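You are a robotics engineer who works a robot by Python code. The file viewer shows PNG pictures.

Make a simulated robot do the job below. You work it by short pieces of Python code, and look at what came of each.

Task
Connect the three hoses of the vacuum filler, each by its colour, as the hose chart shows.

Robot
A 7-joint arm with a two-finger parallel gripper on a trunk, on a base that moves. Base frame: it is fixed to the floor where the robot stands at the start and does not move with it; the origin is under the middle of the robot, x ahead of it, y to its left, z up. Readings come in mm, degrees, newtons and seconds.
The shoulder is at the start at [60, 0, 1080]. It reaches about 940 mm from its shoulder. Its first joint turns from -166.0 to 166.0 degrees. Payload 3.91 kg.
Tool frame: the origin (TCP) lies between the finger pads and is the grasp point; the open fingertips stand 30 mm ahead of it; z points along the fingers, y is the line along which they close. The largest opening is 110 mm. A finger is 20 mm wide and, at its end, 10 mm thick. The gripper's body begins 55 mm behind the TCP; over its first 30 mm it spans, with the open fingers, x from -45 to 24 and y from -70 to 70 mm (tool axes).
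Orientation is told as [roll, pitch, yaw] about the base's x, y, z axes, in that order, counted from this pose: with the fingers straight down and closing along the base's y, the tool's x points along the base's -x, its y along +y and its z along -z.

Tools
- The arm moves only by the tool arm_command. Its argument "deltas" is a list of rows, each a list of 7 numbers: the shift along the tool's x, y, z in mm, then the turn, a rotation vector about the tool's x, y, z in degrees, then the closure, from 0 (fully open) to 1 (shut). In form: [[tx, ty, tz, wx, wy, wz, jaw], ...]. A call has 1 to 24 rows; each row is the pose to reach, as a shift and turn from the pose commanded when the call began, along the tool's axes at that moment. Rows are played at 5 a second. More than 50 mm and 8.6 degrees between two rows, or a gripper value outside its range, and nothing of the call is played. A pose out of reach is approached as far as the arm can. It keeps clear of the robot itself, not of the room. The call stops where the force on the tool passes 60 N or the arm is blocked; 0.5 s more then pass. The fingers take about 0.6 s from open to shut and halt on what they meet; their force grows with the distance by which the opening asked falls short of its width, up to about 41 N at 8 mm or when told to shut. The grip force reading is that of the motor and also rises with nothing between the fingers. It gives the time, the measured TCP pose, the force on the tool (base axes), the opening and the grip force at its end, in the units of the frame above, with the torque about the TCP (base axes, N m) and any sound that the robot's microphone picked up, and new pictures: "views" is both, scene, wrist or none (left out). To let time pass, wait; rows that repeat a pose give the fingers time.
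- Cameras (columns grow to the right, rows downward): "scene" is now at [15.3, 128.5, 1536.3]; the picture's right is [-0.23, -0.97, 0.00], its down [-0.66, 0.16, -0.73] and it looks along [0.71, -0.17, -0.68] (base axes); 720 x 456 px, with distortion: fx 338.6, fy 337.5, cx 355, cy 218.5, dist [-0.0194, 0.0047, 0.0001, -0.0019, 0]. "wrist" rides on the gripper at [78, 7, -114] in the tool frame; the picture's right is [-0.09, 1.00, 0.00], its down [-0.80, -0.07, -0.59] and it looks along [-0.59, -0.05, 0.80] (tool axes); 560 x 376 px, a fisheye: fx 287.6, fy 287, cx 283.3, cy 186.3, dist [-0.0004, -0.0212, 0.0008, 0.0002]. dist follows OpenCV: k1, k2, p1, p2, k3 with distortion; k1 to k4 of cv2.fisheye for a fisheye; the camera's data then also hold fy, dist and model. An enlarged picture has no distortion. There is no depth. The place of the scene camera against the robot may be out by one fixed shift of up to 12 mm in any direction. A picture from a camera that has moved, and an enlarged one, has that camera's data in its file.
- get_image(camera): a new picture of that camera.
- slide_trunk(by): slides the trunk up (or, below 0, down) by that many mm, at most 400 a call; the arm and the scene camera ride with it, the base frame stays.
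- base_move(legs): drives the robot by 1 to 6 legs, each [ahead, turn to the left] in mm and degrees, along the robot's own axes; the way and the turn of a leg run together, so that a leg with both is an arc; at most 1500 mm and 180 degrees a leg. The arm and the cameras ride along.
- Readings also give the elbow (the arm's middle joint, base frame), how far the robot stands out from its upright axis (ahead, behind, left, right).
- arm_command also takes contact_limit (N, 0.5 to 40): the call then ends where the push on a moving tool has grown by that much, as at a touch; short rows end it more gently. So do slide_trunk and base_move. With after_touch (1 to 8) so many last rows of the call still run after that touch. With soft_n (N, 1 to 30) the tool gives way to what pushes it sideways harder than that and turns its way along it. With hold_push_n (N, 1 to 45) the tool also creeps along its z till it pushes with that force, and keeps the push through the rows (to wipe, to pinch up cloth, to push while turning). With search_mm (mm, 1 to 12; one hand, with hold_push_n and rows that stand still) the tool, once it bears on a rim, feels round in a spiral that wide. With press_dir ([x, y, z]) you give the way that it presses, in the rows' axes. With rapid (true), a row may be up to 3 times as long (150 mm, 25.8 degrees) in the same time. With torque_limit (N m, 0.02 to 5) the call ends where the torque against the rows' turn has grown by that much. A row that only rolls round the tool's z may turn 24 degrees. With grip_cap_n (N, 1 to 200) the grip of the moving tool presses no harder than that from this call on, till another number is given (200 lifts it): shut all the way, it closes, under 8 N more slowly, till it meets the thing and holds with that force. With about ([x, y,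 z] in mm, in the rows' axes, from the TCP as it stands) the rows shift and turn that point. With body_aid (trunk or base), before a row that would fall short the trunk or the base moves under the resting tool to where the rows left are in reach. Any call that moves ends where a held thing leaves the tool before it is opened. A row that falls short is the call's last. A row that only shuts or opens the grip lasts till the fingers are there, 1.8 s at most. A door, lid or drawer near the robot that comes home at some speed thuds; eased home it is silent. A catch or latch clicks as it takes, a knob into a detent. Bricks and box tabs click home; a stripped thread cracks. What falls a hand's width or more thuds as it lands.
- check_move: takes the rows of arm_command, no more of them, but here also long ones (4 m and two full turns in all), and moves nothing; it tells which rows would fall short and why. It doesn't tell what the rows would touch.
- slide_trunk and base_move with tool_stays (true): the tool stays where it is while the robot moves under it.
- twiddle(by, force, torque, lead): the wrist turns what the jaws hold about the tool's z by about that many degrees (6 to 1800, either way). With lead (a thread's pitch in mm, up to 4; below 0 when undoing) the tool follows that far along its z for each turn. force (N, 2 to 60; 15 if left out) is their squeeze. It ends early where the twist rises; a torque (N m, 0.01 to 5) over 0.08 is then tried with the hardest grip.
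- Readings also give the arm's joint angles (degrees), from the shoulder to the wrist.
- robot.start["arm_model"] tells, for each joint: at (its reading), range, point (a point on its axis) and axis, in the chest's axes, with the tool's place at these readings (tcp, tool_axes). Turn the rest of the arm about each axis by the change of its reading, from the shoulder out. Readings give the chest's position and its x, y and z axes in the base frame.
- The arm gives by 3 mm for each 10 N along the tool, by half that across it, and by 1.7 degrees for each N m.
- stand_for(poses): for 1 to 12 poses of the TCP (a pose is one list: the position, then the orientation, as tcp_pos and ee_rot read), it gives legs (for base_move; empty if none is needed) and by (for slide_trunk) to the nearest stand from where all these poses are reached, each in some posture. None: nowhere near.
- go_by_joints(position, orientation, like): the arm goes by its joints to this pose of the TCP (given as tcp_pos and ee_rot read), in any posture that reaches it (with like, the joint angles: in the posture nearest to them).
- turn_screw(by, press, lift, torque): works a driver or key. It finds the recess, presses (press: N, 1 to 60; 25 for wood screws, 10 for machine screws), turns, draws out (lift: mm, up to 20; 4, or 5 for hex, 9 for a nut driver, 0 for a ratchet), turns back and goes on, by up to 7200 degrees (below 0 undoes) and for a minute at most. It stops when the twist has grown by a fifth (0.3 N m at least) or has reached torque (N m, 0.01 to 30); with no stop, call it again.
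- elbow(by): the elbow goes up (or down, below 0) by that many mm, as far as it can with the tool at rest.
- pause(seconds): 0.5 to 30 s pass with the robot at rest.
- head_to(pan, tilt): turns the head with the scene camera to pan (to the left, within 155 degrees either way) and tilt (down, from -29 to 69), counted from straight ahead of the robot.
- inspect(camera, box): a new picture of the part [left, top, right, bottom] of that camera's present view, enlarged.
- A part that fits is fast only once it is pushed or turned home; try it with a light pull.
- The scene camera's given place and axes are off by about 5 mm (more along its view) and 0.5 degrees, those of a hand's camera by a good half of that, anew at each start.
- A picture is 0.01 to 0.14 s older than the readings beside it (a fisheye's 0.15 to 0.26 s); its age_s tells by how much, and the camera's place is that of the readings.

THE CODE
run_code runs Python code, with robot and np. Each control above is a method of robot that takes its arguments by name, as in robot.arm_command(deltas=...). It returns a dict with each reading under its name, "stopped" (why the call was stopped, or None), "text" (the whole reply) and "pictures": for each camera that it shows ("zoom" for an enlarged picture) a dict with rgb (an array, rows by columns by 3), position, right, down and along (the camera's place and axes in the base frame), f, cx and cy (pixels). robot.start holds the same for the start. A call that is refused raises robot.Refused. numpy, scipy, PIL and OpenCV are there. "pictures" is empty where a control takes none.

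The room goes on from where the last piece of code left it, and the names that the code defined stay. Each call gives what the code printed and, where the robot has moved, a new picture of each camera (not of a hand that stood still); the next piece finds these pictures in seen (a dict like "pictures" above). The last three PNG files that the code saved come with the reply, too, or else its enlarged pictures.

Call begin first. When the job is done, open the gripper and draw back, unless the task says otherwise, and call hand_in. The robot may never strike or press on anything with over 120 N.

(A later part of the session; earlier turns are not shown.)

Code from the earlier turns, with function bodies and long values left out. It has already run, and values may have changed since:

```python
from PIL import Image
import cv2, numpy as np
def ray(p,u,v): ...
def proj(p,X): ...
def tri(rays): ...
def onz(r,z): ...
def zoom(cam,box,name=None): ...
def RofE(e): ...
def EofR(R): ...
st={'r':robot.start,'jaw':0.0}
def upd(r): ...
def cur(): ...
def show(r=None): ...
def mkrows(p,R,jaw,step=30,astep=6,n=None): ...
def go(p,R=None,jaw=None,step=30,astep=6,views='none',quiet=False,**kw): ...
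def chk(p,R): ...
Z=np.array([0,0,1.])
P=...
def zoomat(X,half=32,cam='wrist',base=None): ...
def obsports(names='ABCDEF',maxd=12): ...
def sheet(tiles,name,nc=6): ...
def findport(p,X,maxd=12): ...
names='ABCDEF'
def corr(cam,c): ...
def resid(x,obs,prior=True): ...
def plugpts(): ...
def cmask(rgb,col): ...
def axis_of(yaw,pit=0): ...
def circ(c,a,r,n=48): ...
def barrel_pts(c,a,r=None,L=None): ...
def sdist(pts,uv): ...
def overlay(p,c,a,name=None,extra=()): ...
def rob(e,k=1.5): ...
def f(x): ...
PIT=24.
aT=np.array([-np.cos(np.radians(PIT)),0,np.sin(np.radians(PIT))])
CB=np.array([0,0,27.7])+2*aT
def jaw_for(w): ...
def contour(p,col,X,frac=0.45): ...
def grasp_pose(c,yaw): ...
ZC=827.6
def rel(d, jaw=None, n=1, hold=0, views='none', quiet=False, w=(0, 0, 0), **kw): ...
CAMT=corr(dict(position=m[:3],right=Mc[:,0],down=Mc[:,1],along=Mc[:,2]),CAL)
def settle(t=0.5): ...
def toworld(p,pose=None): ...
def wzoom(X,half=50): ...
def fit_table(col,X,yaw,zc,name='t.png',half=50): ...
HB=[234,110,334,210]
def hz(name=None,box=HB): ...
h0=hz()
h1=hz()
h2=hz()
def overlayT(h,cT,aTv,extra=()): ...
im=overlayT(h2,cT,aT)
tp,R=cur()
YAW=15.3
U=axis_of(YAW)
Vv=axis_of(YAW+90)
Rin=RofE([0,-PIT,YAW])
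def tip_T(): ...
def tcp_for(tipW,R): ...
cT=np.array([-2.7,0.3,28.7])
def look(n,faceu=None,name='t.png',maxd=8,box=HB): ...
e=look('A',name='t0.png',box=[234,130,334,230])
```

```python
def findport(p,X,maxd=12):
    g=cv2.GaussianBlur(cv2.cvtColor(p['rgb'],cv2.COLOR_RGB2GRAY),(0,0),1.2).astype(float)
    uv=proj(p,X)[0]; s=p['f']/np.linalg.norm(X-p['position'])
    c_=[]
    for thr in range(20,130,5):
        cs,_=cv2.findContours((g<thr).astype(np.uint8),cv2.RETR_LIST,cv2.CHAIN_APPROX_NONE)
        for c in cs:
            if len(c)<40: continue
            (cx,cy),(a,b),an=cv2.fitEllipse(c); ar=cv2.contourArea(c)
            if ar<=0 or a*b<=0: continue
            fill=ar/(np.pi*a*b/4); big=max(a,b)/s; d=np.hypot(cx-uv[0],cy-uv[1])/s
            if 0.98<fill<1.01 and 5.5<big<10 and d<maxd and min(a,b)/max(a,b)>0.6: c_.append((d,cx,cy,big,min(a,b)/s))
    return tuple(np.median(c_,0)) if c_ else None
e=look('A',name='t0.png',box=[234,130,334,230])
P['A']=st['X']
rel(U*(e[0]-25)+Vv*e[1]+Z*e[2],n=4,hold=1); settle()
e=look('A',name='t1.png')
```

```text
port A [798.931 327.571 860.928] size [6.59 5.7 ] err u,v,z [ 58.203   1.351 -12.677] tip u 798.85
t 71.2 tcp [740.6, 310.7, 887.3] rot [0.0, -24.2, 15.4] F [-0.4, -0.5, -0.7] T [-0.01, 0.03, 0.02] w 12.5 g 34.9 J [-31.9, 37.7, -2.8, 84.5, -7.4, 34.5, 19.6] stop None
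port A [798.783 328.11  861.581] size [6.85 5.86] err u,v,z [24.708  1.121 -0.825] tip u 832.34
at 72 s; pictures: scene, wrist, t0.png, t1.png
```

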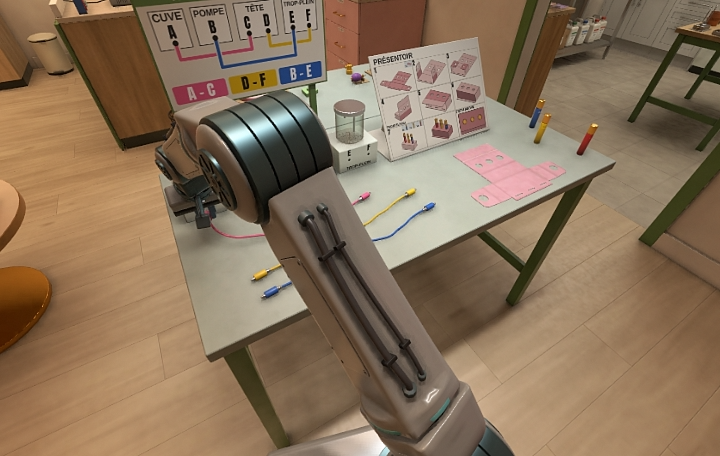

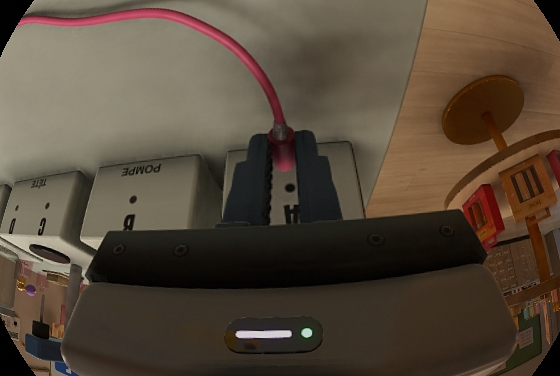

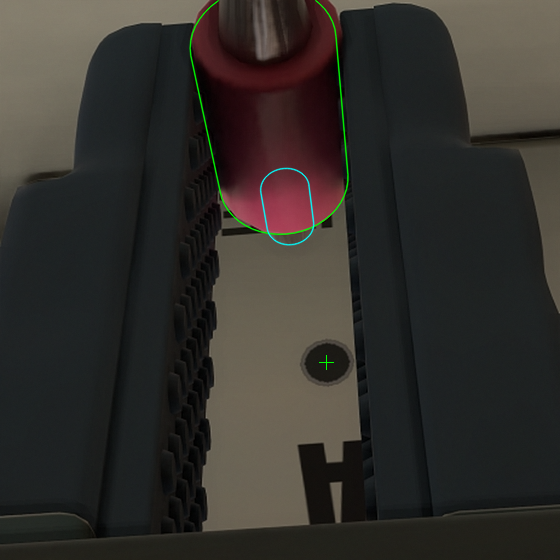

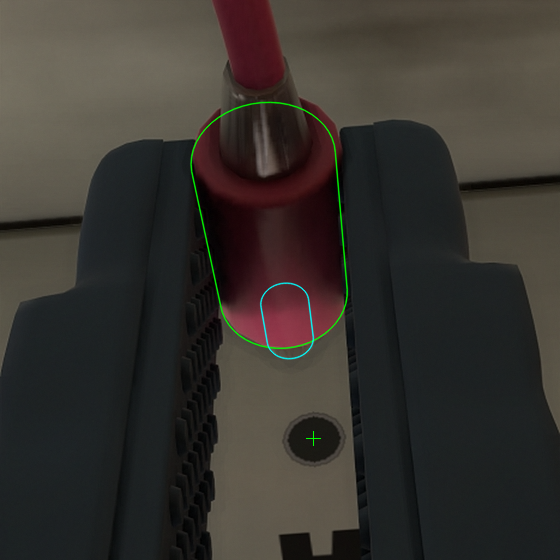

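```python
pw=toworld(zoom('wrist',[210,110,370,190],'t2.png'))
a,b=onz(ray(toworld(hz()),2,226),821.5),onz(ray(toworld(hz()),558,179),821.5); print(a,b,a@U,b@U,np.degrees(np.arctan2(*(b-a)[[1,0]]))-90)
rel(U*(e[0]-14)+Vv*e[1]+Z*e[2],n=3,hold=1); settle()
e=look('A',name='t0.png')
rel(Vv*e[1]+Z*e[2],n=1,hold=2); settle()
e=look('A',name='t0.png')
def tipu():
    tp,R=cur(); return (tp+R@tip_T())@U
r=rel(U*(e[0]+5),n=19,contact_limit=3); settle(); show(); print('tip u',tipu())
Image.fromarray(overlayT(hz(),cT,aT)).save('t1.png')
```

```text
[812.4   285.886 821.5  ] [790.071 363.653 821.5  ] 859.0439318054383 858.0273012429438 16.019944072195827
t 72.7 tcp [750.2, 314.1, 886.4] rot [0.0, -24.2, 15.4] F [0.7, 0.1, 0.3] T [-0.02, 0.01, 0.02] w 12.5 g 35.5 J [-31.5, 39.2, -2.6, 81.8, -7.2, 35.6, 19.2] stop None
port A [798.819 327.979 860.673] size [6.79 5.72] err u,v,z [14.305  0.098 -0.633] tip u 842.75
t 73.9 tcp [750.9, 314.5, 885.0] rot [0.0, -24.2, 15.4] F [-0.7, -0.1, -0.3] T [-0.02, -0.01, 0.0] w 12.5 g 35.3 J [-31.6, 39.2, -2.7, 82.0, -7.3, 35.6, 19.4] stop None
port A [798.931 327.57  860.503] size [6.73 5.66] err u,v,z [13.454 -0.404  0.497] tip u 843.6
t 78.4 tcp [766.4, 319.8, 885.4] rot [-0.1, -24.2, 15.4] F [-0.2, -2.3, 1.2] T [-0.04, 0.01, -0.01] w 12.5 g 35.4 J [-30.9, 41.9, -2.3, 77.0, -7.0, 37.8, 18.6] stop None
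t 78.9 tcp [766.4, 319.9, 885.4] rot [-0.1, -24.2, 15.5] F [0.3, -0.7, 0.9] T [-0.04, -0.02, -0.06] w 12.5 g 35.2 J [-30.9, 41.9, -2.3, 77.0, -7.0, 37.7, 18.6] stop None
tip u 859.8763281336716
at 79 s; pictures: scene, wrist, t2.png, t0.png, t1.png
```

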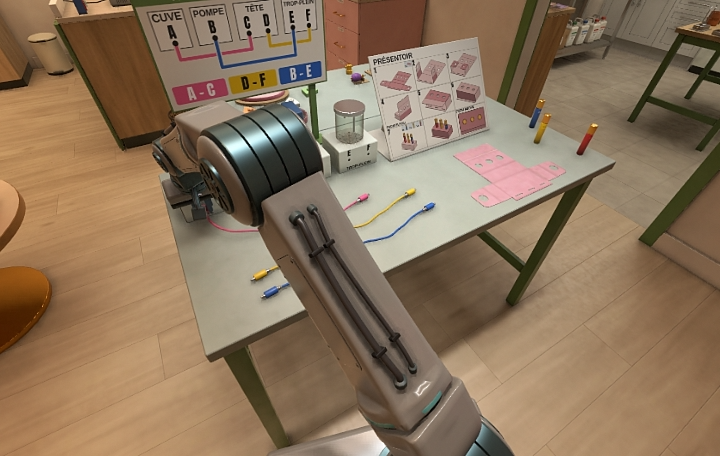

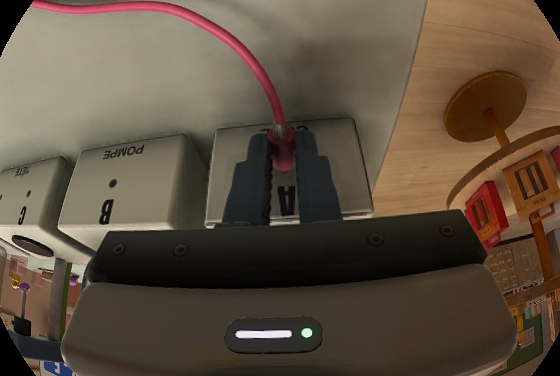

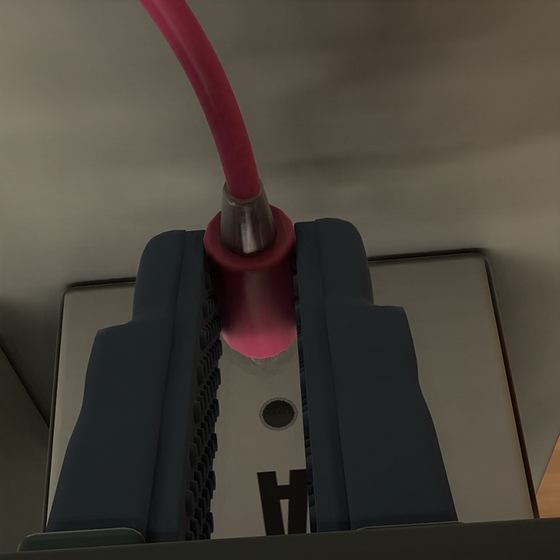

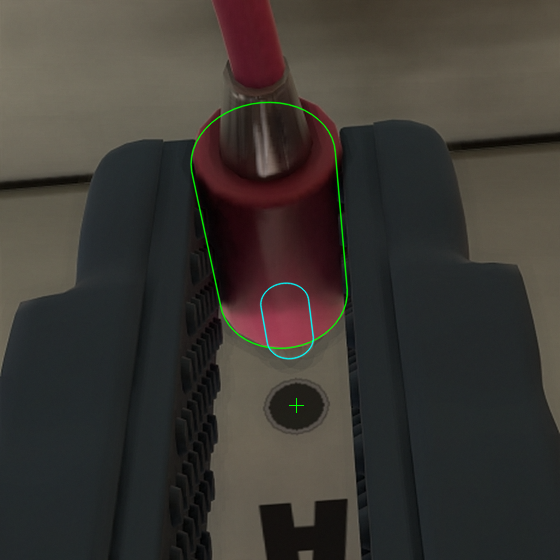

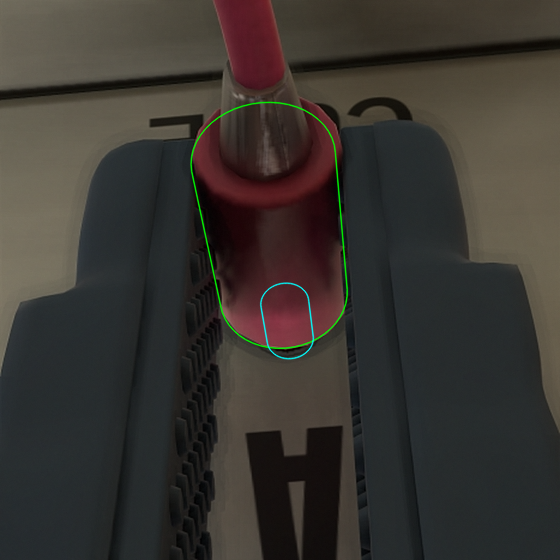

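```python
def FU(r=None):
    F=np.array((r or st['r'])['wrist_force']); return np.array([F@U,F@Vv,F[2]])
def snd(r): return [l for l in r['text'].split('\n') if any(k in l.lower() for k in('sound','heard','click','microph','thud'))]
def pushin(n=10,step=1.0,fmax=14):
    for i in range(n):
        r=rel(U*step,hold=2,quiet=True); s1=snd(r); r=settle(); F=FU()
        print(i,'tip u %.1f'%tipu(),'F',np.round(F,1),s1,snd(r))
        if -F[0]>fmax or np.hypot(F[1],F[2])>15: break
pushin(10)
Image.fromarray(overlayT(hz(),cT,aT)).save('t1.png')
```

```text
0 tip u 861.3 F [ 0.2 -0.5 -1.1] [] []
1 tip u 861.7 F [-1.2 -2.4 -2.4] [] []
2 tip u 862.9 F [ 1.3 -1.6  0.1] [] []
3 tip u 865.0 F [ 0.8 -2.3  0.1] ['heard: snap'] []
4 tip u 864.9 F [ 0.9 -2.8  0.6] [] []
5 tip u 865.0 F [-4.5 -2.8  1. ] [] []
6 tip u 865.1 F [-6.6 -3.2  1. ] [] []
7 tip u 865.0 F [-8.7 -3.3  1.2] [] []
8 tip u 865.1 F [-12.7  -5.3   1.7] [] []
9 tip u 866.3 F [-13.9  -3.8   0.6] [] []
at 91 s; pictures: scene, wrist, t1.png
```

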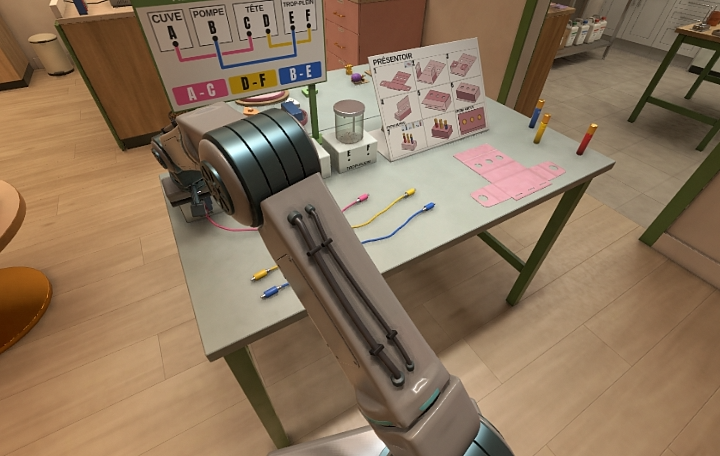

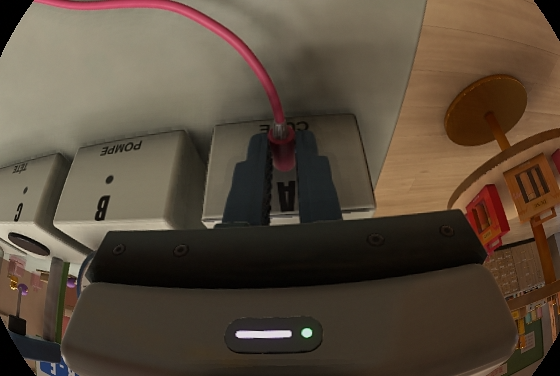

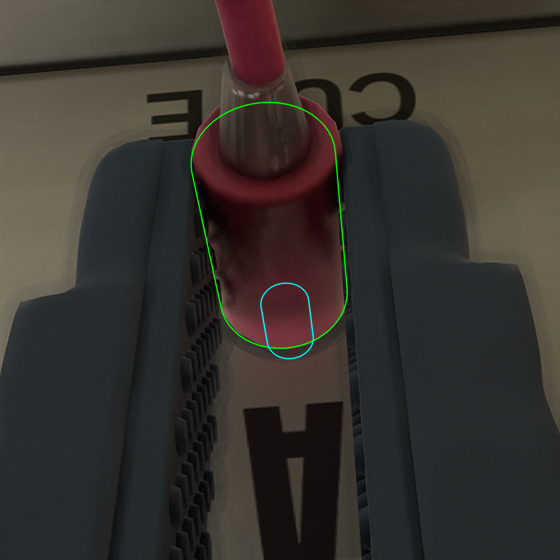

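```python
def easeoff(target=2.0,n=10,step=1.0):
    for i in range(n):
        F=FU(); s_=step if F[0]<-2.5 else 0.5
        r=rel(-U*s_,hold=2,quiet=True); s1=snd(r); r=settle(); F=FU()
        print(i,'tip u %.1f'%tipu(),'F',np.round(F,1),s1,snd(r))
        if F[0]>target: break
easeoff(2.5,n=9)
Image.fromarray(overlayT(hz(),cT,aT)).save('t1.png')
```

```text
0 tip u 866.5 F [-10.9  -1.6   1. ] [] []
1 tip u 866.4 F [-8.3 -3.   0.9] [] []
2 tip u 866.3 F [-3.  -2.3 -0.7] [] []
3 tip u 866.4 F [-2.2 -2.1 -0.4] [] []
4 tip u 866.4 F [-1.1 -2.3 -0.7] [] []
5 tip u 866.4 F [ 1.1 -2.1  0.7] [] []
6 tip u 866.4 F [ 2.6 -2.1  1. ] [] []
at 99 s; pictures: scene, wrist, t1.png
```

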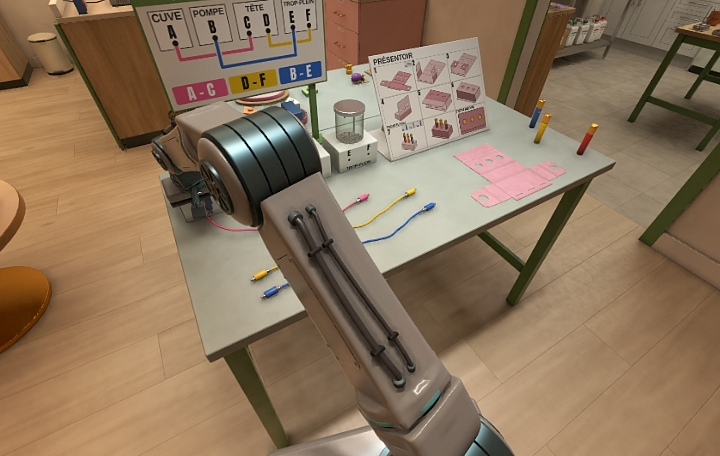

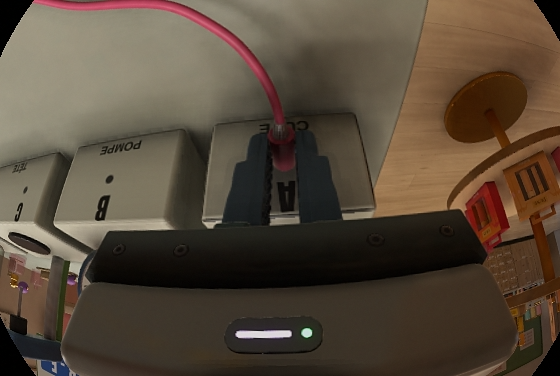

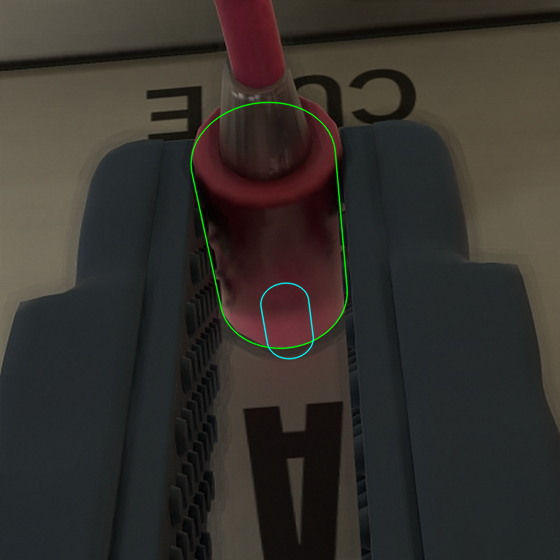

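```python
def release(w=36):
    rel(U*1.2,hold=2,quiet=True)
    r=rel([0,0,0],jaw=jaw_for(20),hold=2,quiet=True); print(snd(r))
    r=rel([0,0,0],jaw=jaw_for(w),hold=2); print(snd(r))
    R=cur()[1]
    r=rel(-R[:,2]*45,n=5); print(snd(r))
release()
rel(-U*50+Z*40,n=4); settle()
p=wzoom(P['A']-U*15,half=45); Image.fromarray(p['rgb']).save('t0.png')
go([720,-40,1000],[0,-15,0],jaw=0.0); settle()
```

```text
[]
t 102.0 tcp [773.0, 321.3, 886.2] rot [-0.4, -24.1, 15.1] F [-0.8, 0.0, 0.3] T [0.03, -0.02, -0.03] w 35.4 g 0.1 J [-30.9, 42.9, -2.5, 75.0, -7.0, 39.0, 18.8] stop None
[]
t 103.6 tcp [756.0, 316.6, 927.9] rot [-0.4, -24.1, 15.1] F [0.0, 0.3, -0.6] T [-0.01, -0.01, 0.01] w 35.4 g 0.0 J [-31.4, 37.7, -2.5, 77.3, -7.0, 42.1, 18.9] stop None
[]
t 104.9 tcp [707.3, 304.2, 966.5] rot [-0.3, -24.1, 15.1] F [-0.5, 0.3, -0.3] T [-0.01, 0.02, -0.02] w 35.4 g 0.1 J [-33.3, 28.3, -3.0, 86.8, -7.8, 42.1, 20.5] stop None
t 108.2 tcp [718.8, -39.8, 1000.5] rot [0.1, -15.2, 0.3] F [0.8, 0.5, -0.6] T [-0.03, 0.03, 0.05] w 109.5 g 0.0 J [-0.6, 20.8, -6.6, 91.0, 5.0, 53.2, -8.1] stop None
at 109 s; pictures: scene, wrist, t0.png
```

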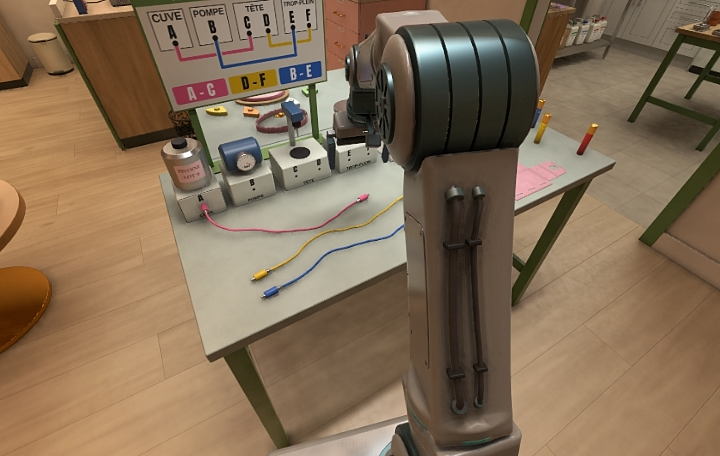

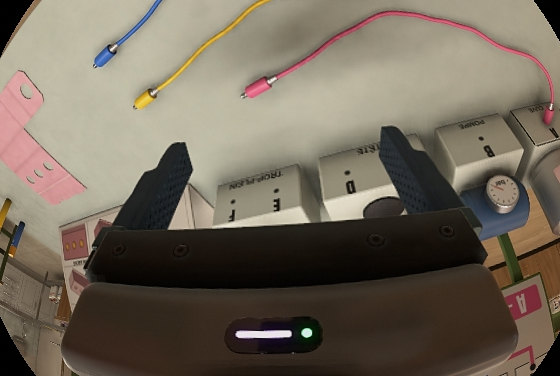

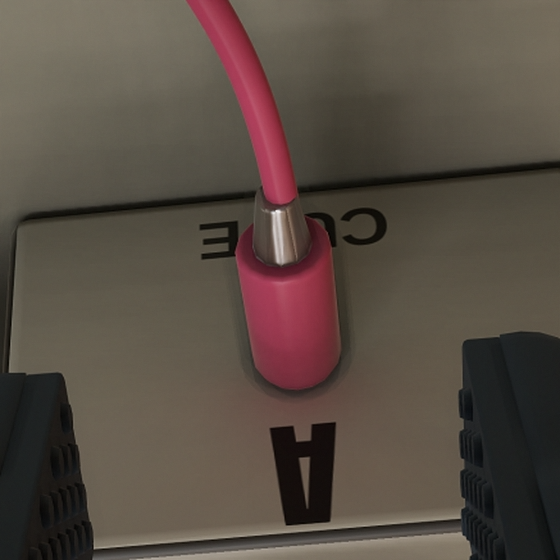

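```python
def wfull():
    return toworld(robot.get_image(camera='wrist')['pictures']['wrist'])
def from_px(back,front):
    w=wfull(); a,b=onz(ray(w,*back),ZC),onz(ray(w,*front),ZC)
    return (a+b)/2,np.degrees(np.arctan2(*(b-a)[[1,0]]))
def hover(col,X,yaw,w=40):
    X,yaw,p=fit_table(col,X,yaw,ZC,'t0.png',half=35)
    g,R=grasp_pose(X,yaw); print(chk(g,R))
    go(np.r_[g[:2],max(g[2]+100,min(cur()[0][2],1000))],R,jaw=jaw_for(w))
    go(g+Z*30,R); settle()
    X,yaw,p=fit_table(col,X,yaw,ZC,'t1.png')
    return X,yaw
X,yaw=from_px((269,82),(246,94)); print(X,yaw)
X,yaw=hover('pink',X,yaw)
```

```text
[776.298 -68.262 827.6  ] -65.07150453793152
plug [775.841 -67.233 827.6  ] yaw -62.71 rms 0.76 in tool [ -9.414 -28.246 181.159] axis [-0.438 -0.891  0.117]
every row is in reach
t 111.2 tcp [772.7, -56.0, 998.9] rot [-0.3, -23.9, -63.0] F [0.1, 1.0, 0.5] T [0.01, -0.03, 0.01] w 40.4 g 0.0 J [-19.0, 34.1, -27.6, 75.5, -6.4, 61.6, 62.5] stop None
t 112.5 tcp [768.8, -55.7, 883.4] rot [0.6, -24.1, -62.6] F [0.1, 0.5, 0.9] T [0.0, 0.0, -0.01] w 40.4 g 0.1 J [-19.7, 39.6, -26.9, 86.5, -5.9, 45.5, 66.2] stop None
plug [774.662 -67.835 827.6  ] yaw -63.19 rms 1.05 in tool [10.169 -0.942 56.411] axis [-0.914 -0.016  0.405]
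at 113 s; pictures: scene, wrist, t0.png, t1.png
```

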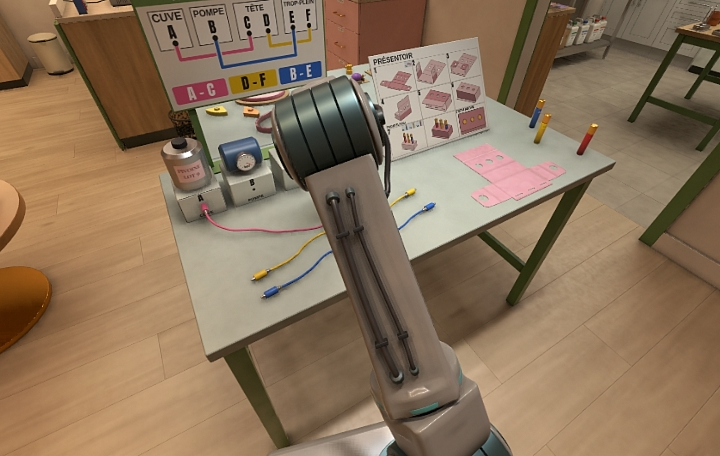

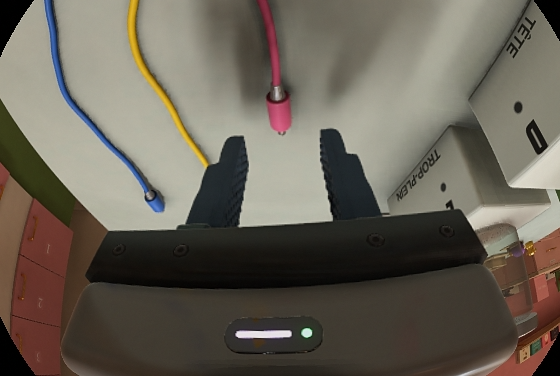

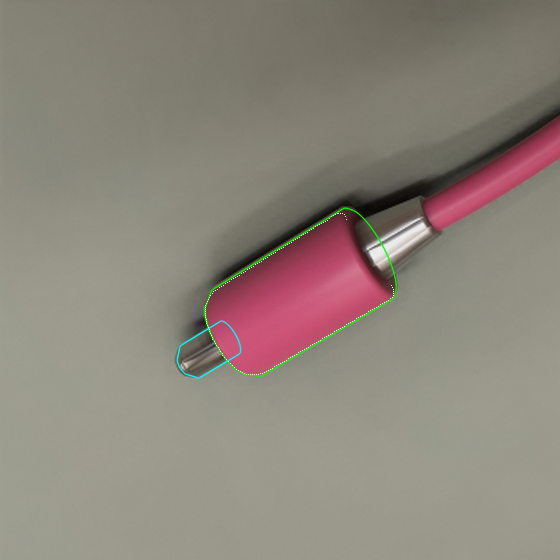

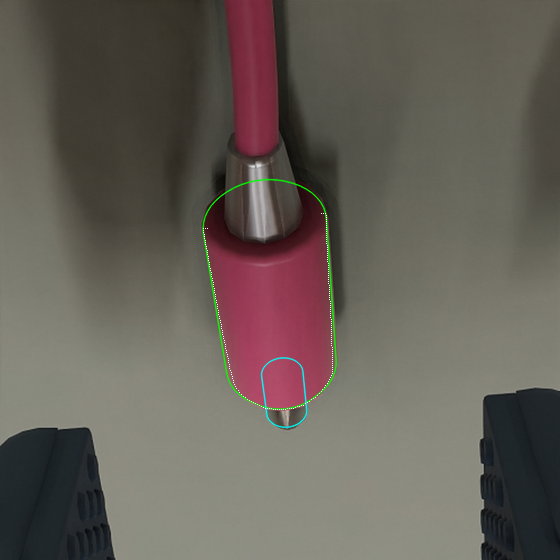

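```python
def descend(col,X,yaw):
    g,R=grasp_pose(X,yaw)
    go(g+Z*7,R,step=8,contact_limit=6); settle()
    if st['r']['stopped']: return None
    r=rel(-Z*13,n=13,contact_limit=2.5); 
    if not r['stopped']: print('no touch'); return None
    zt=r['tcp_pos'][2]; print('touch z',zt)
    rel(Z*2.5,hold=2,quiet=True); settle()
    c,y,p=fit_table(col,X,yaw,cur()[0][2]-26.9,'t0.png')
    g,R=grasp_pose(c,y); d=g-cur()[0]; d[2]=-1.7; print('shift',d)
    rel(d,n=2,hold=2); settle()
    c,y,p=fit_table(col,X,yaw,cur()[0][2]-25.2,'t0.png')
    tp,R=cur()
    return R.T@(c-tp)
def grip():
    rel([0,0,0],jaw=jaw_for(22),hold=2,quiet=True)
    rel([0,0,0],jaw=1.0,hold=6,grip_cap_n=12); settle(); h0=hz()
    rel([0,0,0],jaw=1.0,hold=3,grip_cap_n=200,quiet=True); settle()
    rel([0,0,40],n=6,hold=1); settle(); h2=hz()
    sheet([overlayT(h,cT,aT) for h in(h0,h2)],'t1.png',2)
c_=descend('pink',X,yaw)
if c_ is not None and np.linalg.norm(c_-CB)<2.5:
    cT=np.array([c_[0],0.3,c_[2]]); grip()
```

```text
t 114.4 tcp [768.9, -54.5, 860.7] rot [-0.3, -24.1, -63.1] F [-0.3, 0.1, 0.4] T [-0.01, 0.02, 0.03] w 40.4 g 0.0 J [-19.9, 41.8, -27.1, 86.9, -5.6, 44.0, 67.6] stop None
t 117.6 tcp [768.0, -54.4, 851.0] rot [-0.3, -24.1, -63.3] F [0.7, 1.0, 0.7] T [0.0, -0.07, 0.0] w 40.4 g 0.5 J [-19.8, 42.5, -27.0, 87.2, -5.5, 43.0, 67.8] stop stopped in row 11: the force on the tool changed by as much as was asked; the commanded pose now lies on the row's line, as far along as the tool got
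touch z 851.0
plug [775.076 -69.318 826.7  ] yaw -63.27 rms 2.09 in tool [-2.288  0.792 30.488] axis [-0.913  0.004  0.408]
shift [ 1.109 -0.868 -1.7  ]
t 119.6 tcp [769.5, -56.4, 851.9] rot [-0.3, -24.1, -63.4] F [-0.4, -0.4, -0.2] T [-0.01, 0.0, 0.02] w 40.2 g 0.0 J [-19.5, 42.6, -27.0, 86.9, -5.4, 43.2, 67.6] stop None
plug [775.129 -66.974 826.7  ] yaw -63.44 rms 2.26 in tool [-0.764  0.49  27.946] axis [-0.913  0.002  0.408]
t 123.7 tcp [769.6, -56.0, 851.6] rot [-0.3, -24.2, -63.2] F [-0.3, 0.0, 0.5] T [-0.03, 0.01, 0.02] w 13.3 g 9.7 J [-19.6, 42.7, -27.0, 86.9, -5.4, 43.2, 67.6] stop None
t 127.3 tcp [769.7, -58.3, 891.9] rot [-0.2, -24.1, -63.2] F [-0.2, 0.9, -0.1] T [0.0, -0.02, -0.05] w 12.9 g 36.1 J [-19.7, 39.7, -27.4, 84.8, -5.8, 47.9, 66.3] stop None
at 128 s; pictures: scene, wrist, t0.png, t1.png
```

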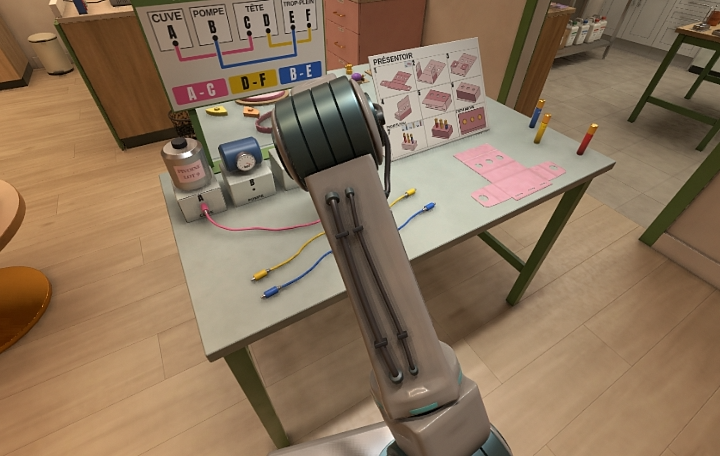

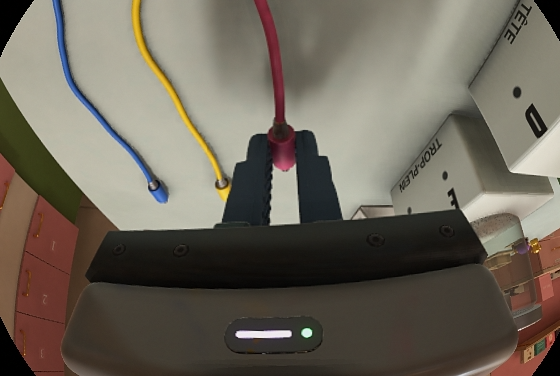

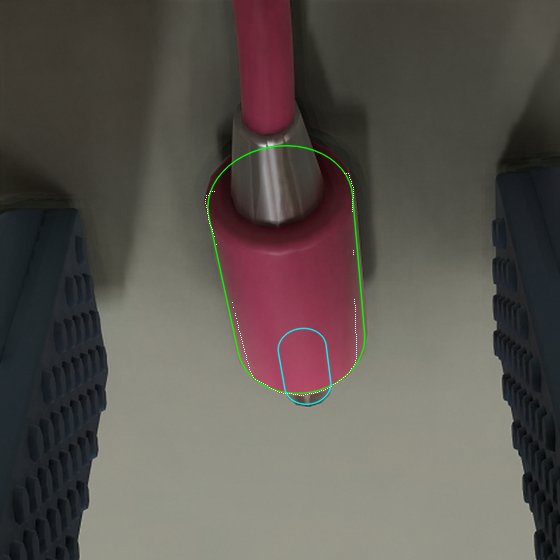

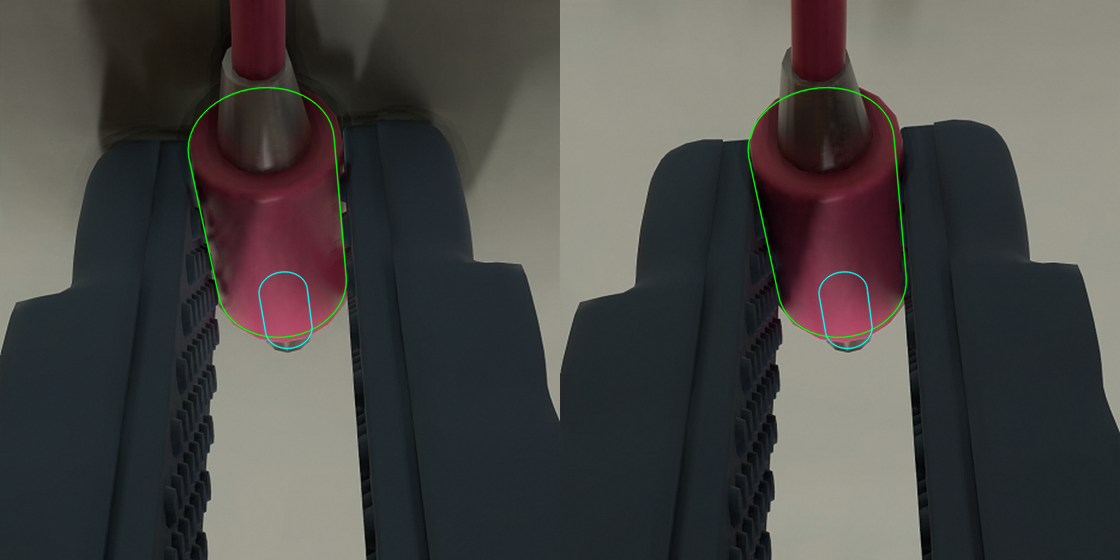

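```python
cT=cT+np.array([-0.3,0.1,0.1])
YAW=15.9; U=axis_of(YAW); Vv=axis_of(YAW+90); Rin=RofE([0,-PIT,YAW])
FACEU={n:float(P[n]@U) for n in names}; print(FACEU)
def align(n):
    e=look(n,name='t0.png',box=[234,130,334,230],maxd=10)
    if e is None: return None
    P[n]=st['X']
    rel(U*(e[0]-25)+Vv*e[1]+Z*e[2],n=4,hold=2,quiet=True); settle()
    e=look(n,name='t0.png')
    if e is None: return None
    rel(U*(e[0]-15)+Vv*e[1]+Z*e[2],n=3,hold=2,quiet=True); settle()
    e=look(n,name='t1.png'); show()
    return e
go(tcp_for(P['C']-U*60+Z*15,Rin),Rin,step=15,astep=5); settle(); show()
e=align('C')
```

```text
{'A': 858.1056664110658, 'B': 855.992111675823, 'C': 857.2462877317722, 'D': 855.2031401003238, 'E': 852.2798969252513, 'F': 853.3160930525886}
t 131.4 tcp [774.2, 67.2, 903.8] rot [0.2, -24.3, 15.8] F [-0.2, 0.2, 0.1] T [0.01, 0.0, -0.01] w 12.9 g 36.3 J [4.1, 31.4, 12.2, 93.6, -3.3, 31.7, -8.5] stop None
t 131.9 tcp [775.0, 67.3, 902.3] rot [0.1, -24.4, 15.8] F [-0.4, -0.9, -0.1] T [0.0, 0.01, 0.01] w 12.9 g 36.0 J [4.1, 31.4, 12.2, 93.6, -3.3, 31.7, -8.4] stop None
port not found
at 132 s; pictures: scene, wrist, t0.png
```

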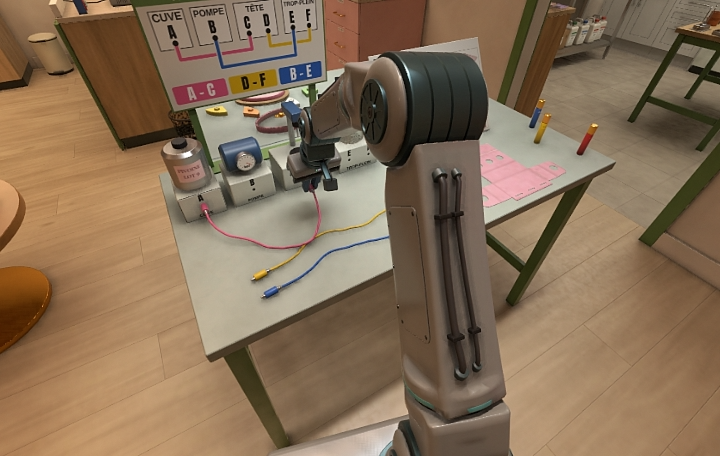

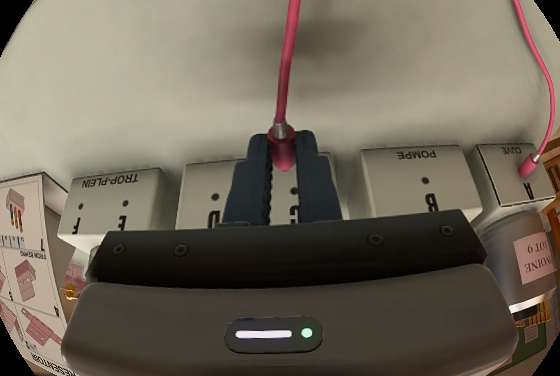

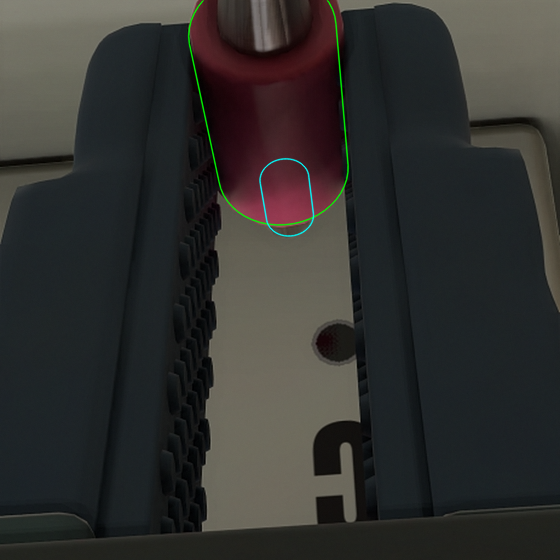

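```python
rel(Vv*3.5,hold=2); settle(); P['C']=P['C']+Vv*3
e=align('C')
```

```text
t 132.7 tcp [773.9, 70.6, 902.6] rot [0.1, -24.4, 15.8] F [-0.3, 0.0, 0.0] T [0.01, -0.03, -0.02] w 12.9 g 35.8 J [3.7, 31.3, 12.0, 93.8, -3.4, 31.5, -8.0] stop None
port C [863.815  96.655 863.038] size [6.8  5.85] err u,v,z [ 59.059   0.021 -14.714] tip u 798.19
port C [864.166  95.422 863.34 ] size [6.77 5.75] err u,v,z [25.418  0.004 -0.412] tip u 831.83
port C [863.897  96.366 861.726] size [6.67 5.63] err u,v,z [15.008 -0.52  -0.727] tip u 842.24
t 136.6 tcp [816.2, 82.9, 887.4] rot [0.1, -24.4, 15.8] F [1.1, -0.1, -0.1] T [-0.01, -0.01, 0.03] w 12.9 g 36.1 J [1.1, 38.2, 10.8, 84.0, -4.4, 34.3, -6.7] stop None
at 137 s; pictures: scene, wrist, t0.png, t1.png
```

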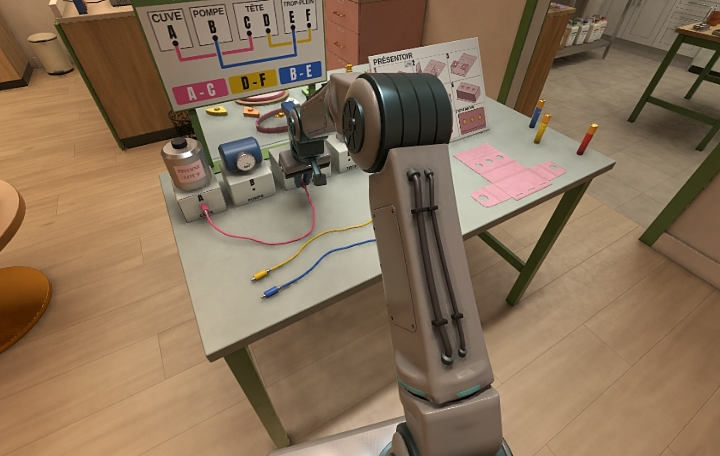

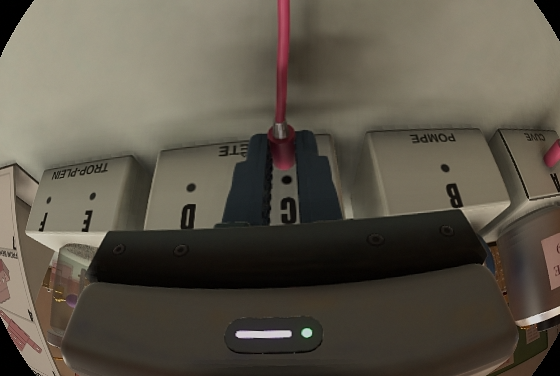

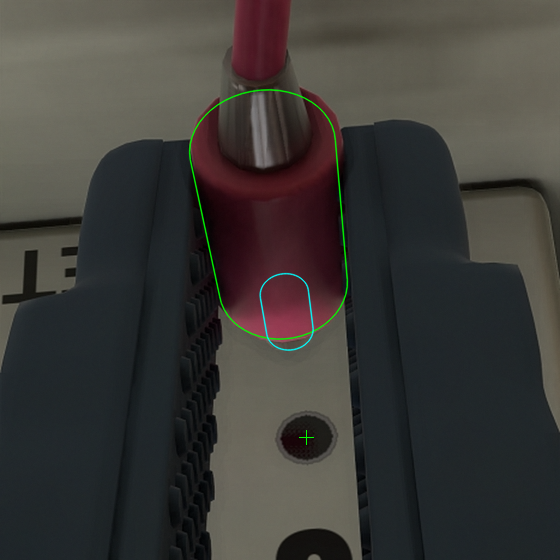

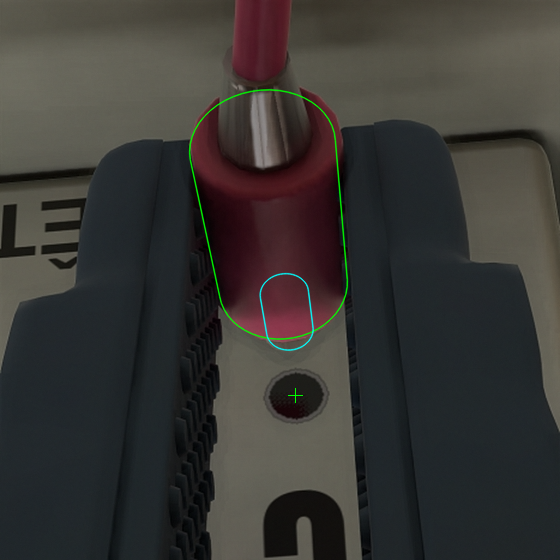

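```python
def enter(e,dv=0,dz=0,extra=5):
    rel(Vv*dv+Z*dz,hold=2,quiet=True)
    r=rel(U*(e[0]+extra),n=int(e[0]+extra),contact_limit=4); print(snd(r)); s_=r['stopped']; settle(); print('tip u',tipu(),FU())
    Image.fromarray(overlayT(hz(),cT,aT)).save('t1.png')
    return s_
def pushin(n=10,step=1.0,fmax=9):
    for i in range(n):
        r=rel(U*step,hold=2,quiet=True); s1=snd(r); r=settle(); F=FU()
        print(i,'tip u %.1f'%tipu(),'F',np.round(F,1),s1,snd(r))
        if -F[0]>fmax or np.hypot(F[1],F[2])>15: break
if not enter(e,-0.3,-1.1):
    pushin(12); Image.fromarray(overlayT(hz(),cT,aT)).save('t2.png')
```

```text
t 141.8 tcp [836.6, 86.1, 887.1] rot [0.1, -24.0, 15.8] F [-2.9, -0.1, -0.8] T [-0.04, 0.11, 0.02] w 12.9 g 35.7 J [0.4, 41.2, 10.6, 78.7, -4.7, 36.9, -6.5] stop None
[]
tip u 862.5599688039487 [-2.926  0.314 -2.2  ]
0 tip u 862.8 F [-2.7 -0.1 -1.6] [] []
1 tip u 861.5 F [-5.6  1.  -0.8] [] []
2 tip u 865.6 F [-2.3  1.4 -4.9] [] []
3 tip u 866.0 F [-2.1  1.  -5. ] [] []
4 tip u 866.0 F [-1.5  1.5 -4. ] [] []
5 tip u 866.5 F [-3.1  1.4 -4.6] [] []
6 tip u 868.8 F [-2.5  1.3 -4.9] [] []
7 tip u 868.6 F [-3.   1.8 -5.6] ['heard: snap'] []
8 tip u 868.6 F [-3.4  1.7 -4.1] [] []
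9 tip u 868.5 F [-6.2  2.  -4.4] [] []
10 tip u 868.6 F [-10.    1.3  -4.6] [] []
at 156 s; pictures: scene, wrist, t1.png, t2.png
```

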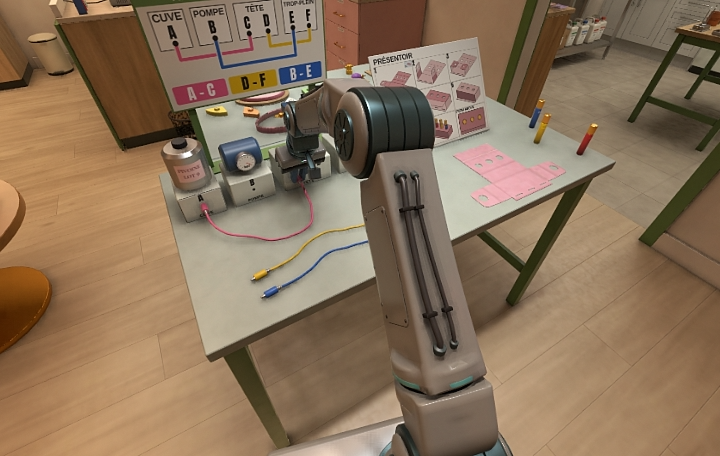

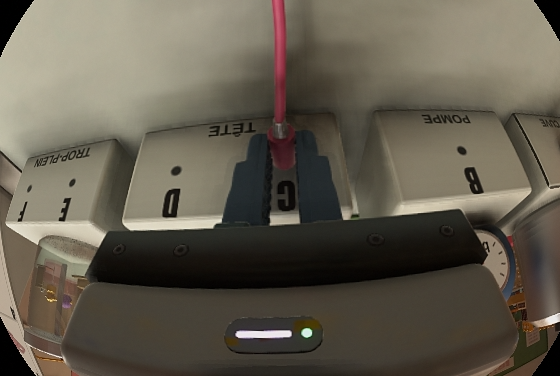

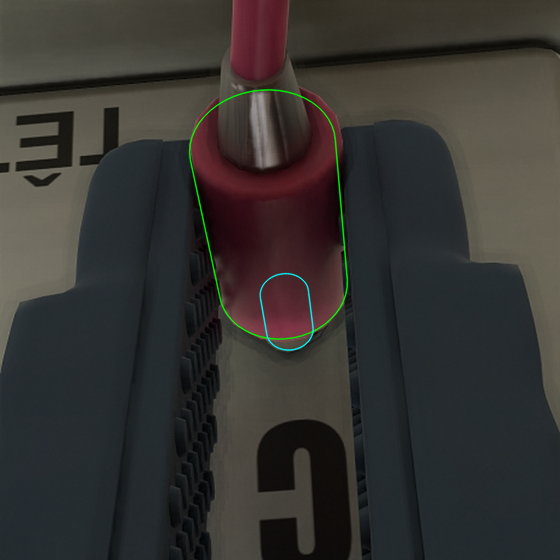

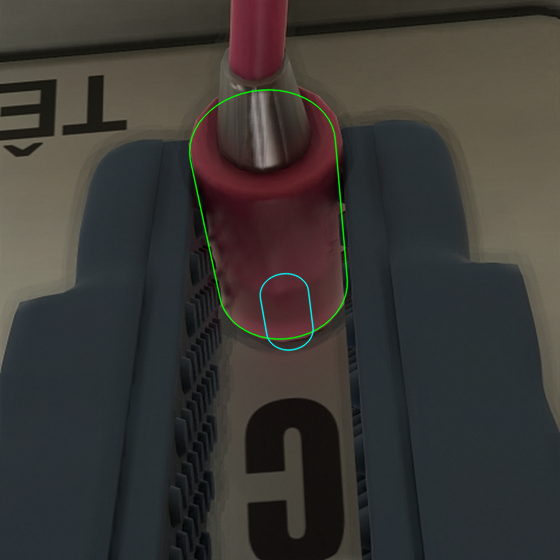

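```python
rel(-Z*1.0,hold=2); settle()
u0=tipu(); easeoff(2.5,n=8)
if FU()[0]>2 and tipu()>u0-2.5:
    release(); rel(-U*50+Z*40,n=4); settle()
    p=wzoom(P['C']-U*15,half=45); Image.fromarray(p['rgb']).save('t0.png')
    go([690,-100,1020],[0,-10,0],jaw=0.0); settle()
```

```text
t 156.4 tcp [842.2, 88.6, 884.0] rot [0.2, -23.7, 16.1] F [-9.0, -1.6, -3.5] T [0.02, 0.14, 0.08] w 12.9 g 36.3 J [-0.2, 42.8, 10.4, 76.1, -4.9, 38.3, -6.5] stop None
0 tip u 868.5 F [-6.4  1.1 -2.6] [] []
1 tip u 868.6 F [-3.9  1.  -2.8] [] []
2 tip u 868.6 F [-2.5  0.8 -5.7] [] []
3 tip u 868.5 F [-0.3  2.  -3.5] [] []
4 tip u 868.5 F [ 0.4  1.1 -2.8] [] []
5 tip u 868.5 F [-0.6  1.7 -2.3] [] []
6 tip u 868.5 F [ 2.   1.1 -3.1] [] []
7 tip u 868.5 F [ 3.5  0.6 -2.8] [] []
[]
t 169.2 tcp [840.7, 87.6, 885.2] rot [0.1, -24.3, 16.0] F [-0.5, 0.1, 1.2] T [0.01, 0.01, 0.02] w 35.9 g 0.0 J [0.2, 42.3, 10.6, 77.0, -4.8, 37.3, -6.9] stop None
[]
t 170.7 tcp [824.5, 83.6, 927.5] rot [0.1, -24.3, 16.0] F [0.3, 0.9, -0.3] T [0.03, -0.02, 0.0] w 35.9 g 0.1 J [1.0, 37.1, 11.1, 79.2, -4.1, 40.3, -7.1] stop None
[]
t 171.9 tcp [774.6, 69.6, 967.4] rot [0.1, -24.3, 16.0] F [0.6, 0.0, 0.1] T [0.01, 0.01, 0.0] w 35.9 g 0.0 J [3.8, 27.5, 12.4, 88.7, -2.3, 40.4, -8.8] stop None
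t 174.2 tcp [692.5, -100.6, 1020.5] rot [0.0, -9.9, 0.0] F [0.8, 0.2, -0.8] T [-0.03, 0.01, 0.01] w 109.7 g 0.0 J [15.4, 19.8, 5.5, 88.4, -0.1, 62.2, -10.4] stop None
at 175 s; pictures: scene, wrist, t0.png
```

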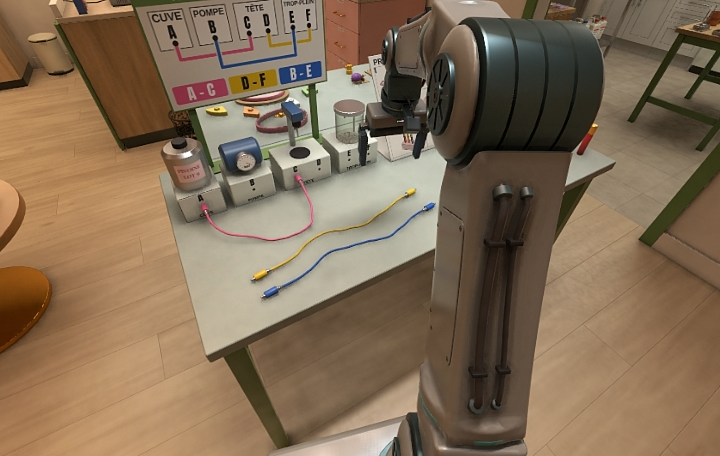

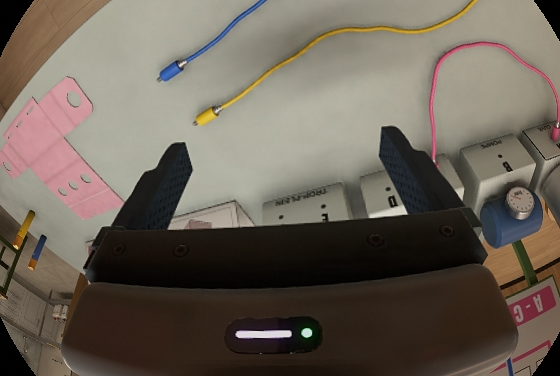

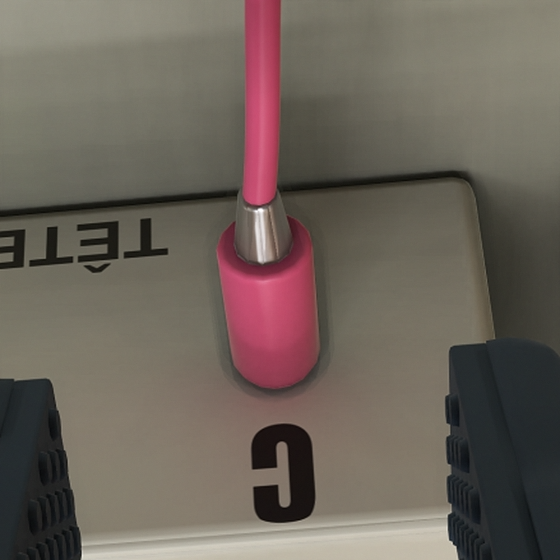

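```python
go([540,170,990],[0,-10,60]); settle()
w=wfull(); Image.fromarray(w['rgb']).save('t0.png'); print(proj(w,[573,206,ZC]))
```

```text
t 177.3 tcp [536.0, 170.7, 988.8] rot [-0.2, -10.2, 60.0] F [-0.8, 0.3, -0.2] T [0.02, -0.02, 0.01] w 109.7 g 0.0 J [1.7, 4.1, 24.2, 115.2, 5.5, 53.0, -40.9] stop None
[[271.897  99.452]]
at 178 s; pictures: scene, wrist, t0.png
```

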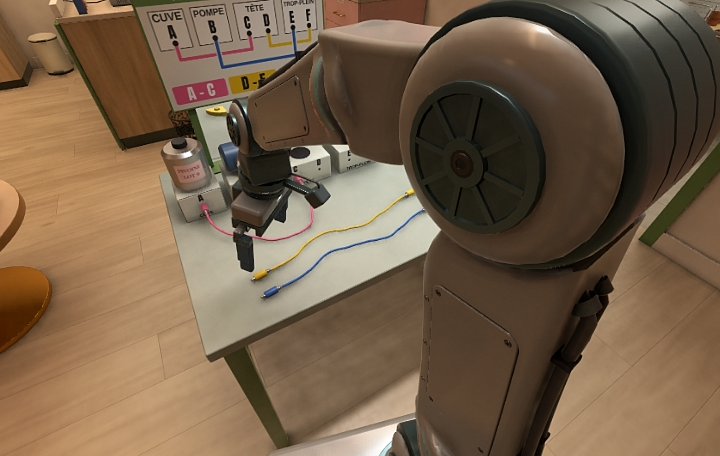

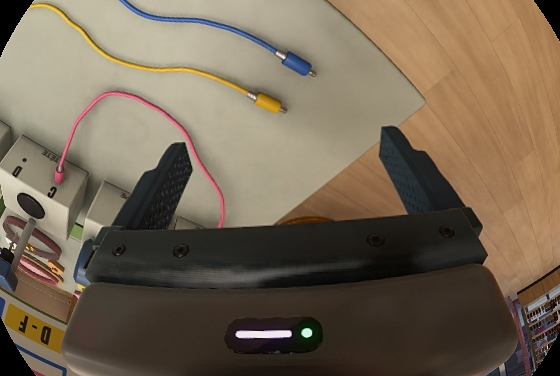

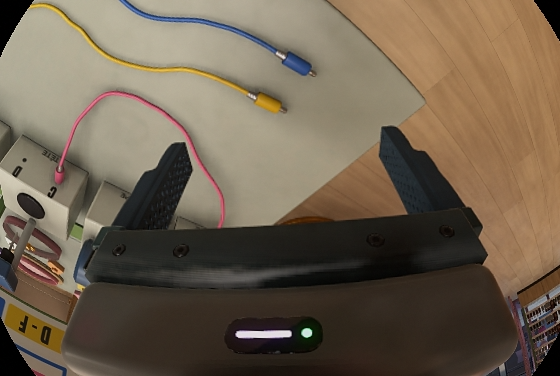

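```python
X,yaw=from_px((257,99),(281,108)); print(X,yaw)
X,yaw=hover('yellow',X,yaw)
```

```text
[578.241 208.217 827.6  ] 119.86649292670182
plug [578.675 207.14  827.6  ] yaw 114.61 rms 0.63 in tool [-23.329 -18.458 167.815] axis [-0.57   0.815  0.101]
every row is in reach
t 180.2 tcp [587.2, 195.3, 989.4] rot [0.2, -24.1, 114.7] F [0.0, -0.4, -0.4] T [-0.01, -0.01, 0.02] w 39.9 g 0.1 J [9.7, 19.7, 30.5, 99.3, 15.3, 66.8, -101.7] stop None
t 181.5 tcp [584.4, 195.3, 882.8] rot [-0.2, -23.7, 114.3] F [-0.7, -0.8, 0.4] T [0.01, 0.02, 0.01] w 39.9 g 0.1 J [9.8, 27.8, 31.1, 108.0, 12.6, 50.9, -104.0] stop None
plug [576.7   207.171 827.6  ] yaw 114.22 rms 1.47 in tool [ 9.54   2.33  56.526] axis [-0.916 -0.     0.402]
at 182 s; pictures: scene, wrist, t0.png, t1.png
```

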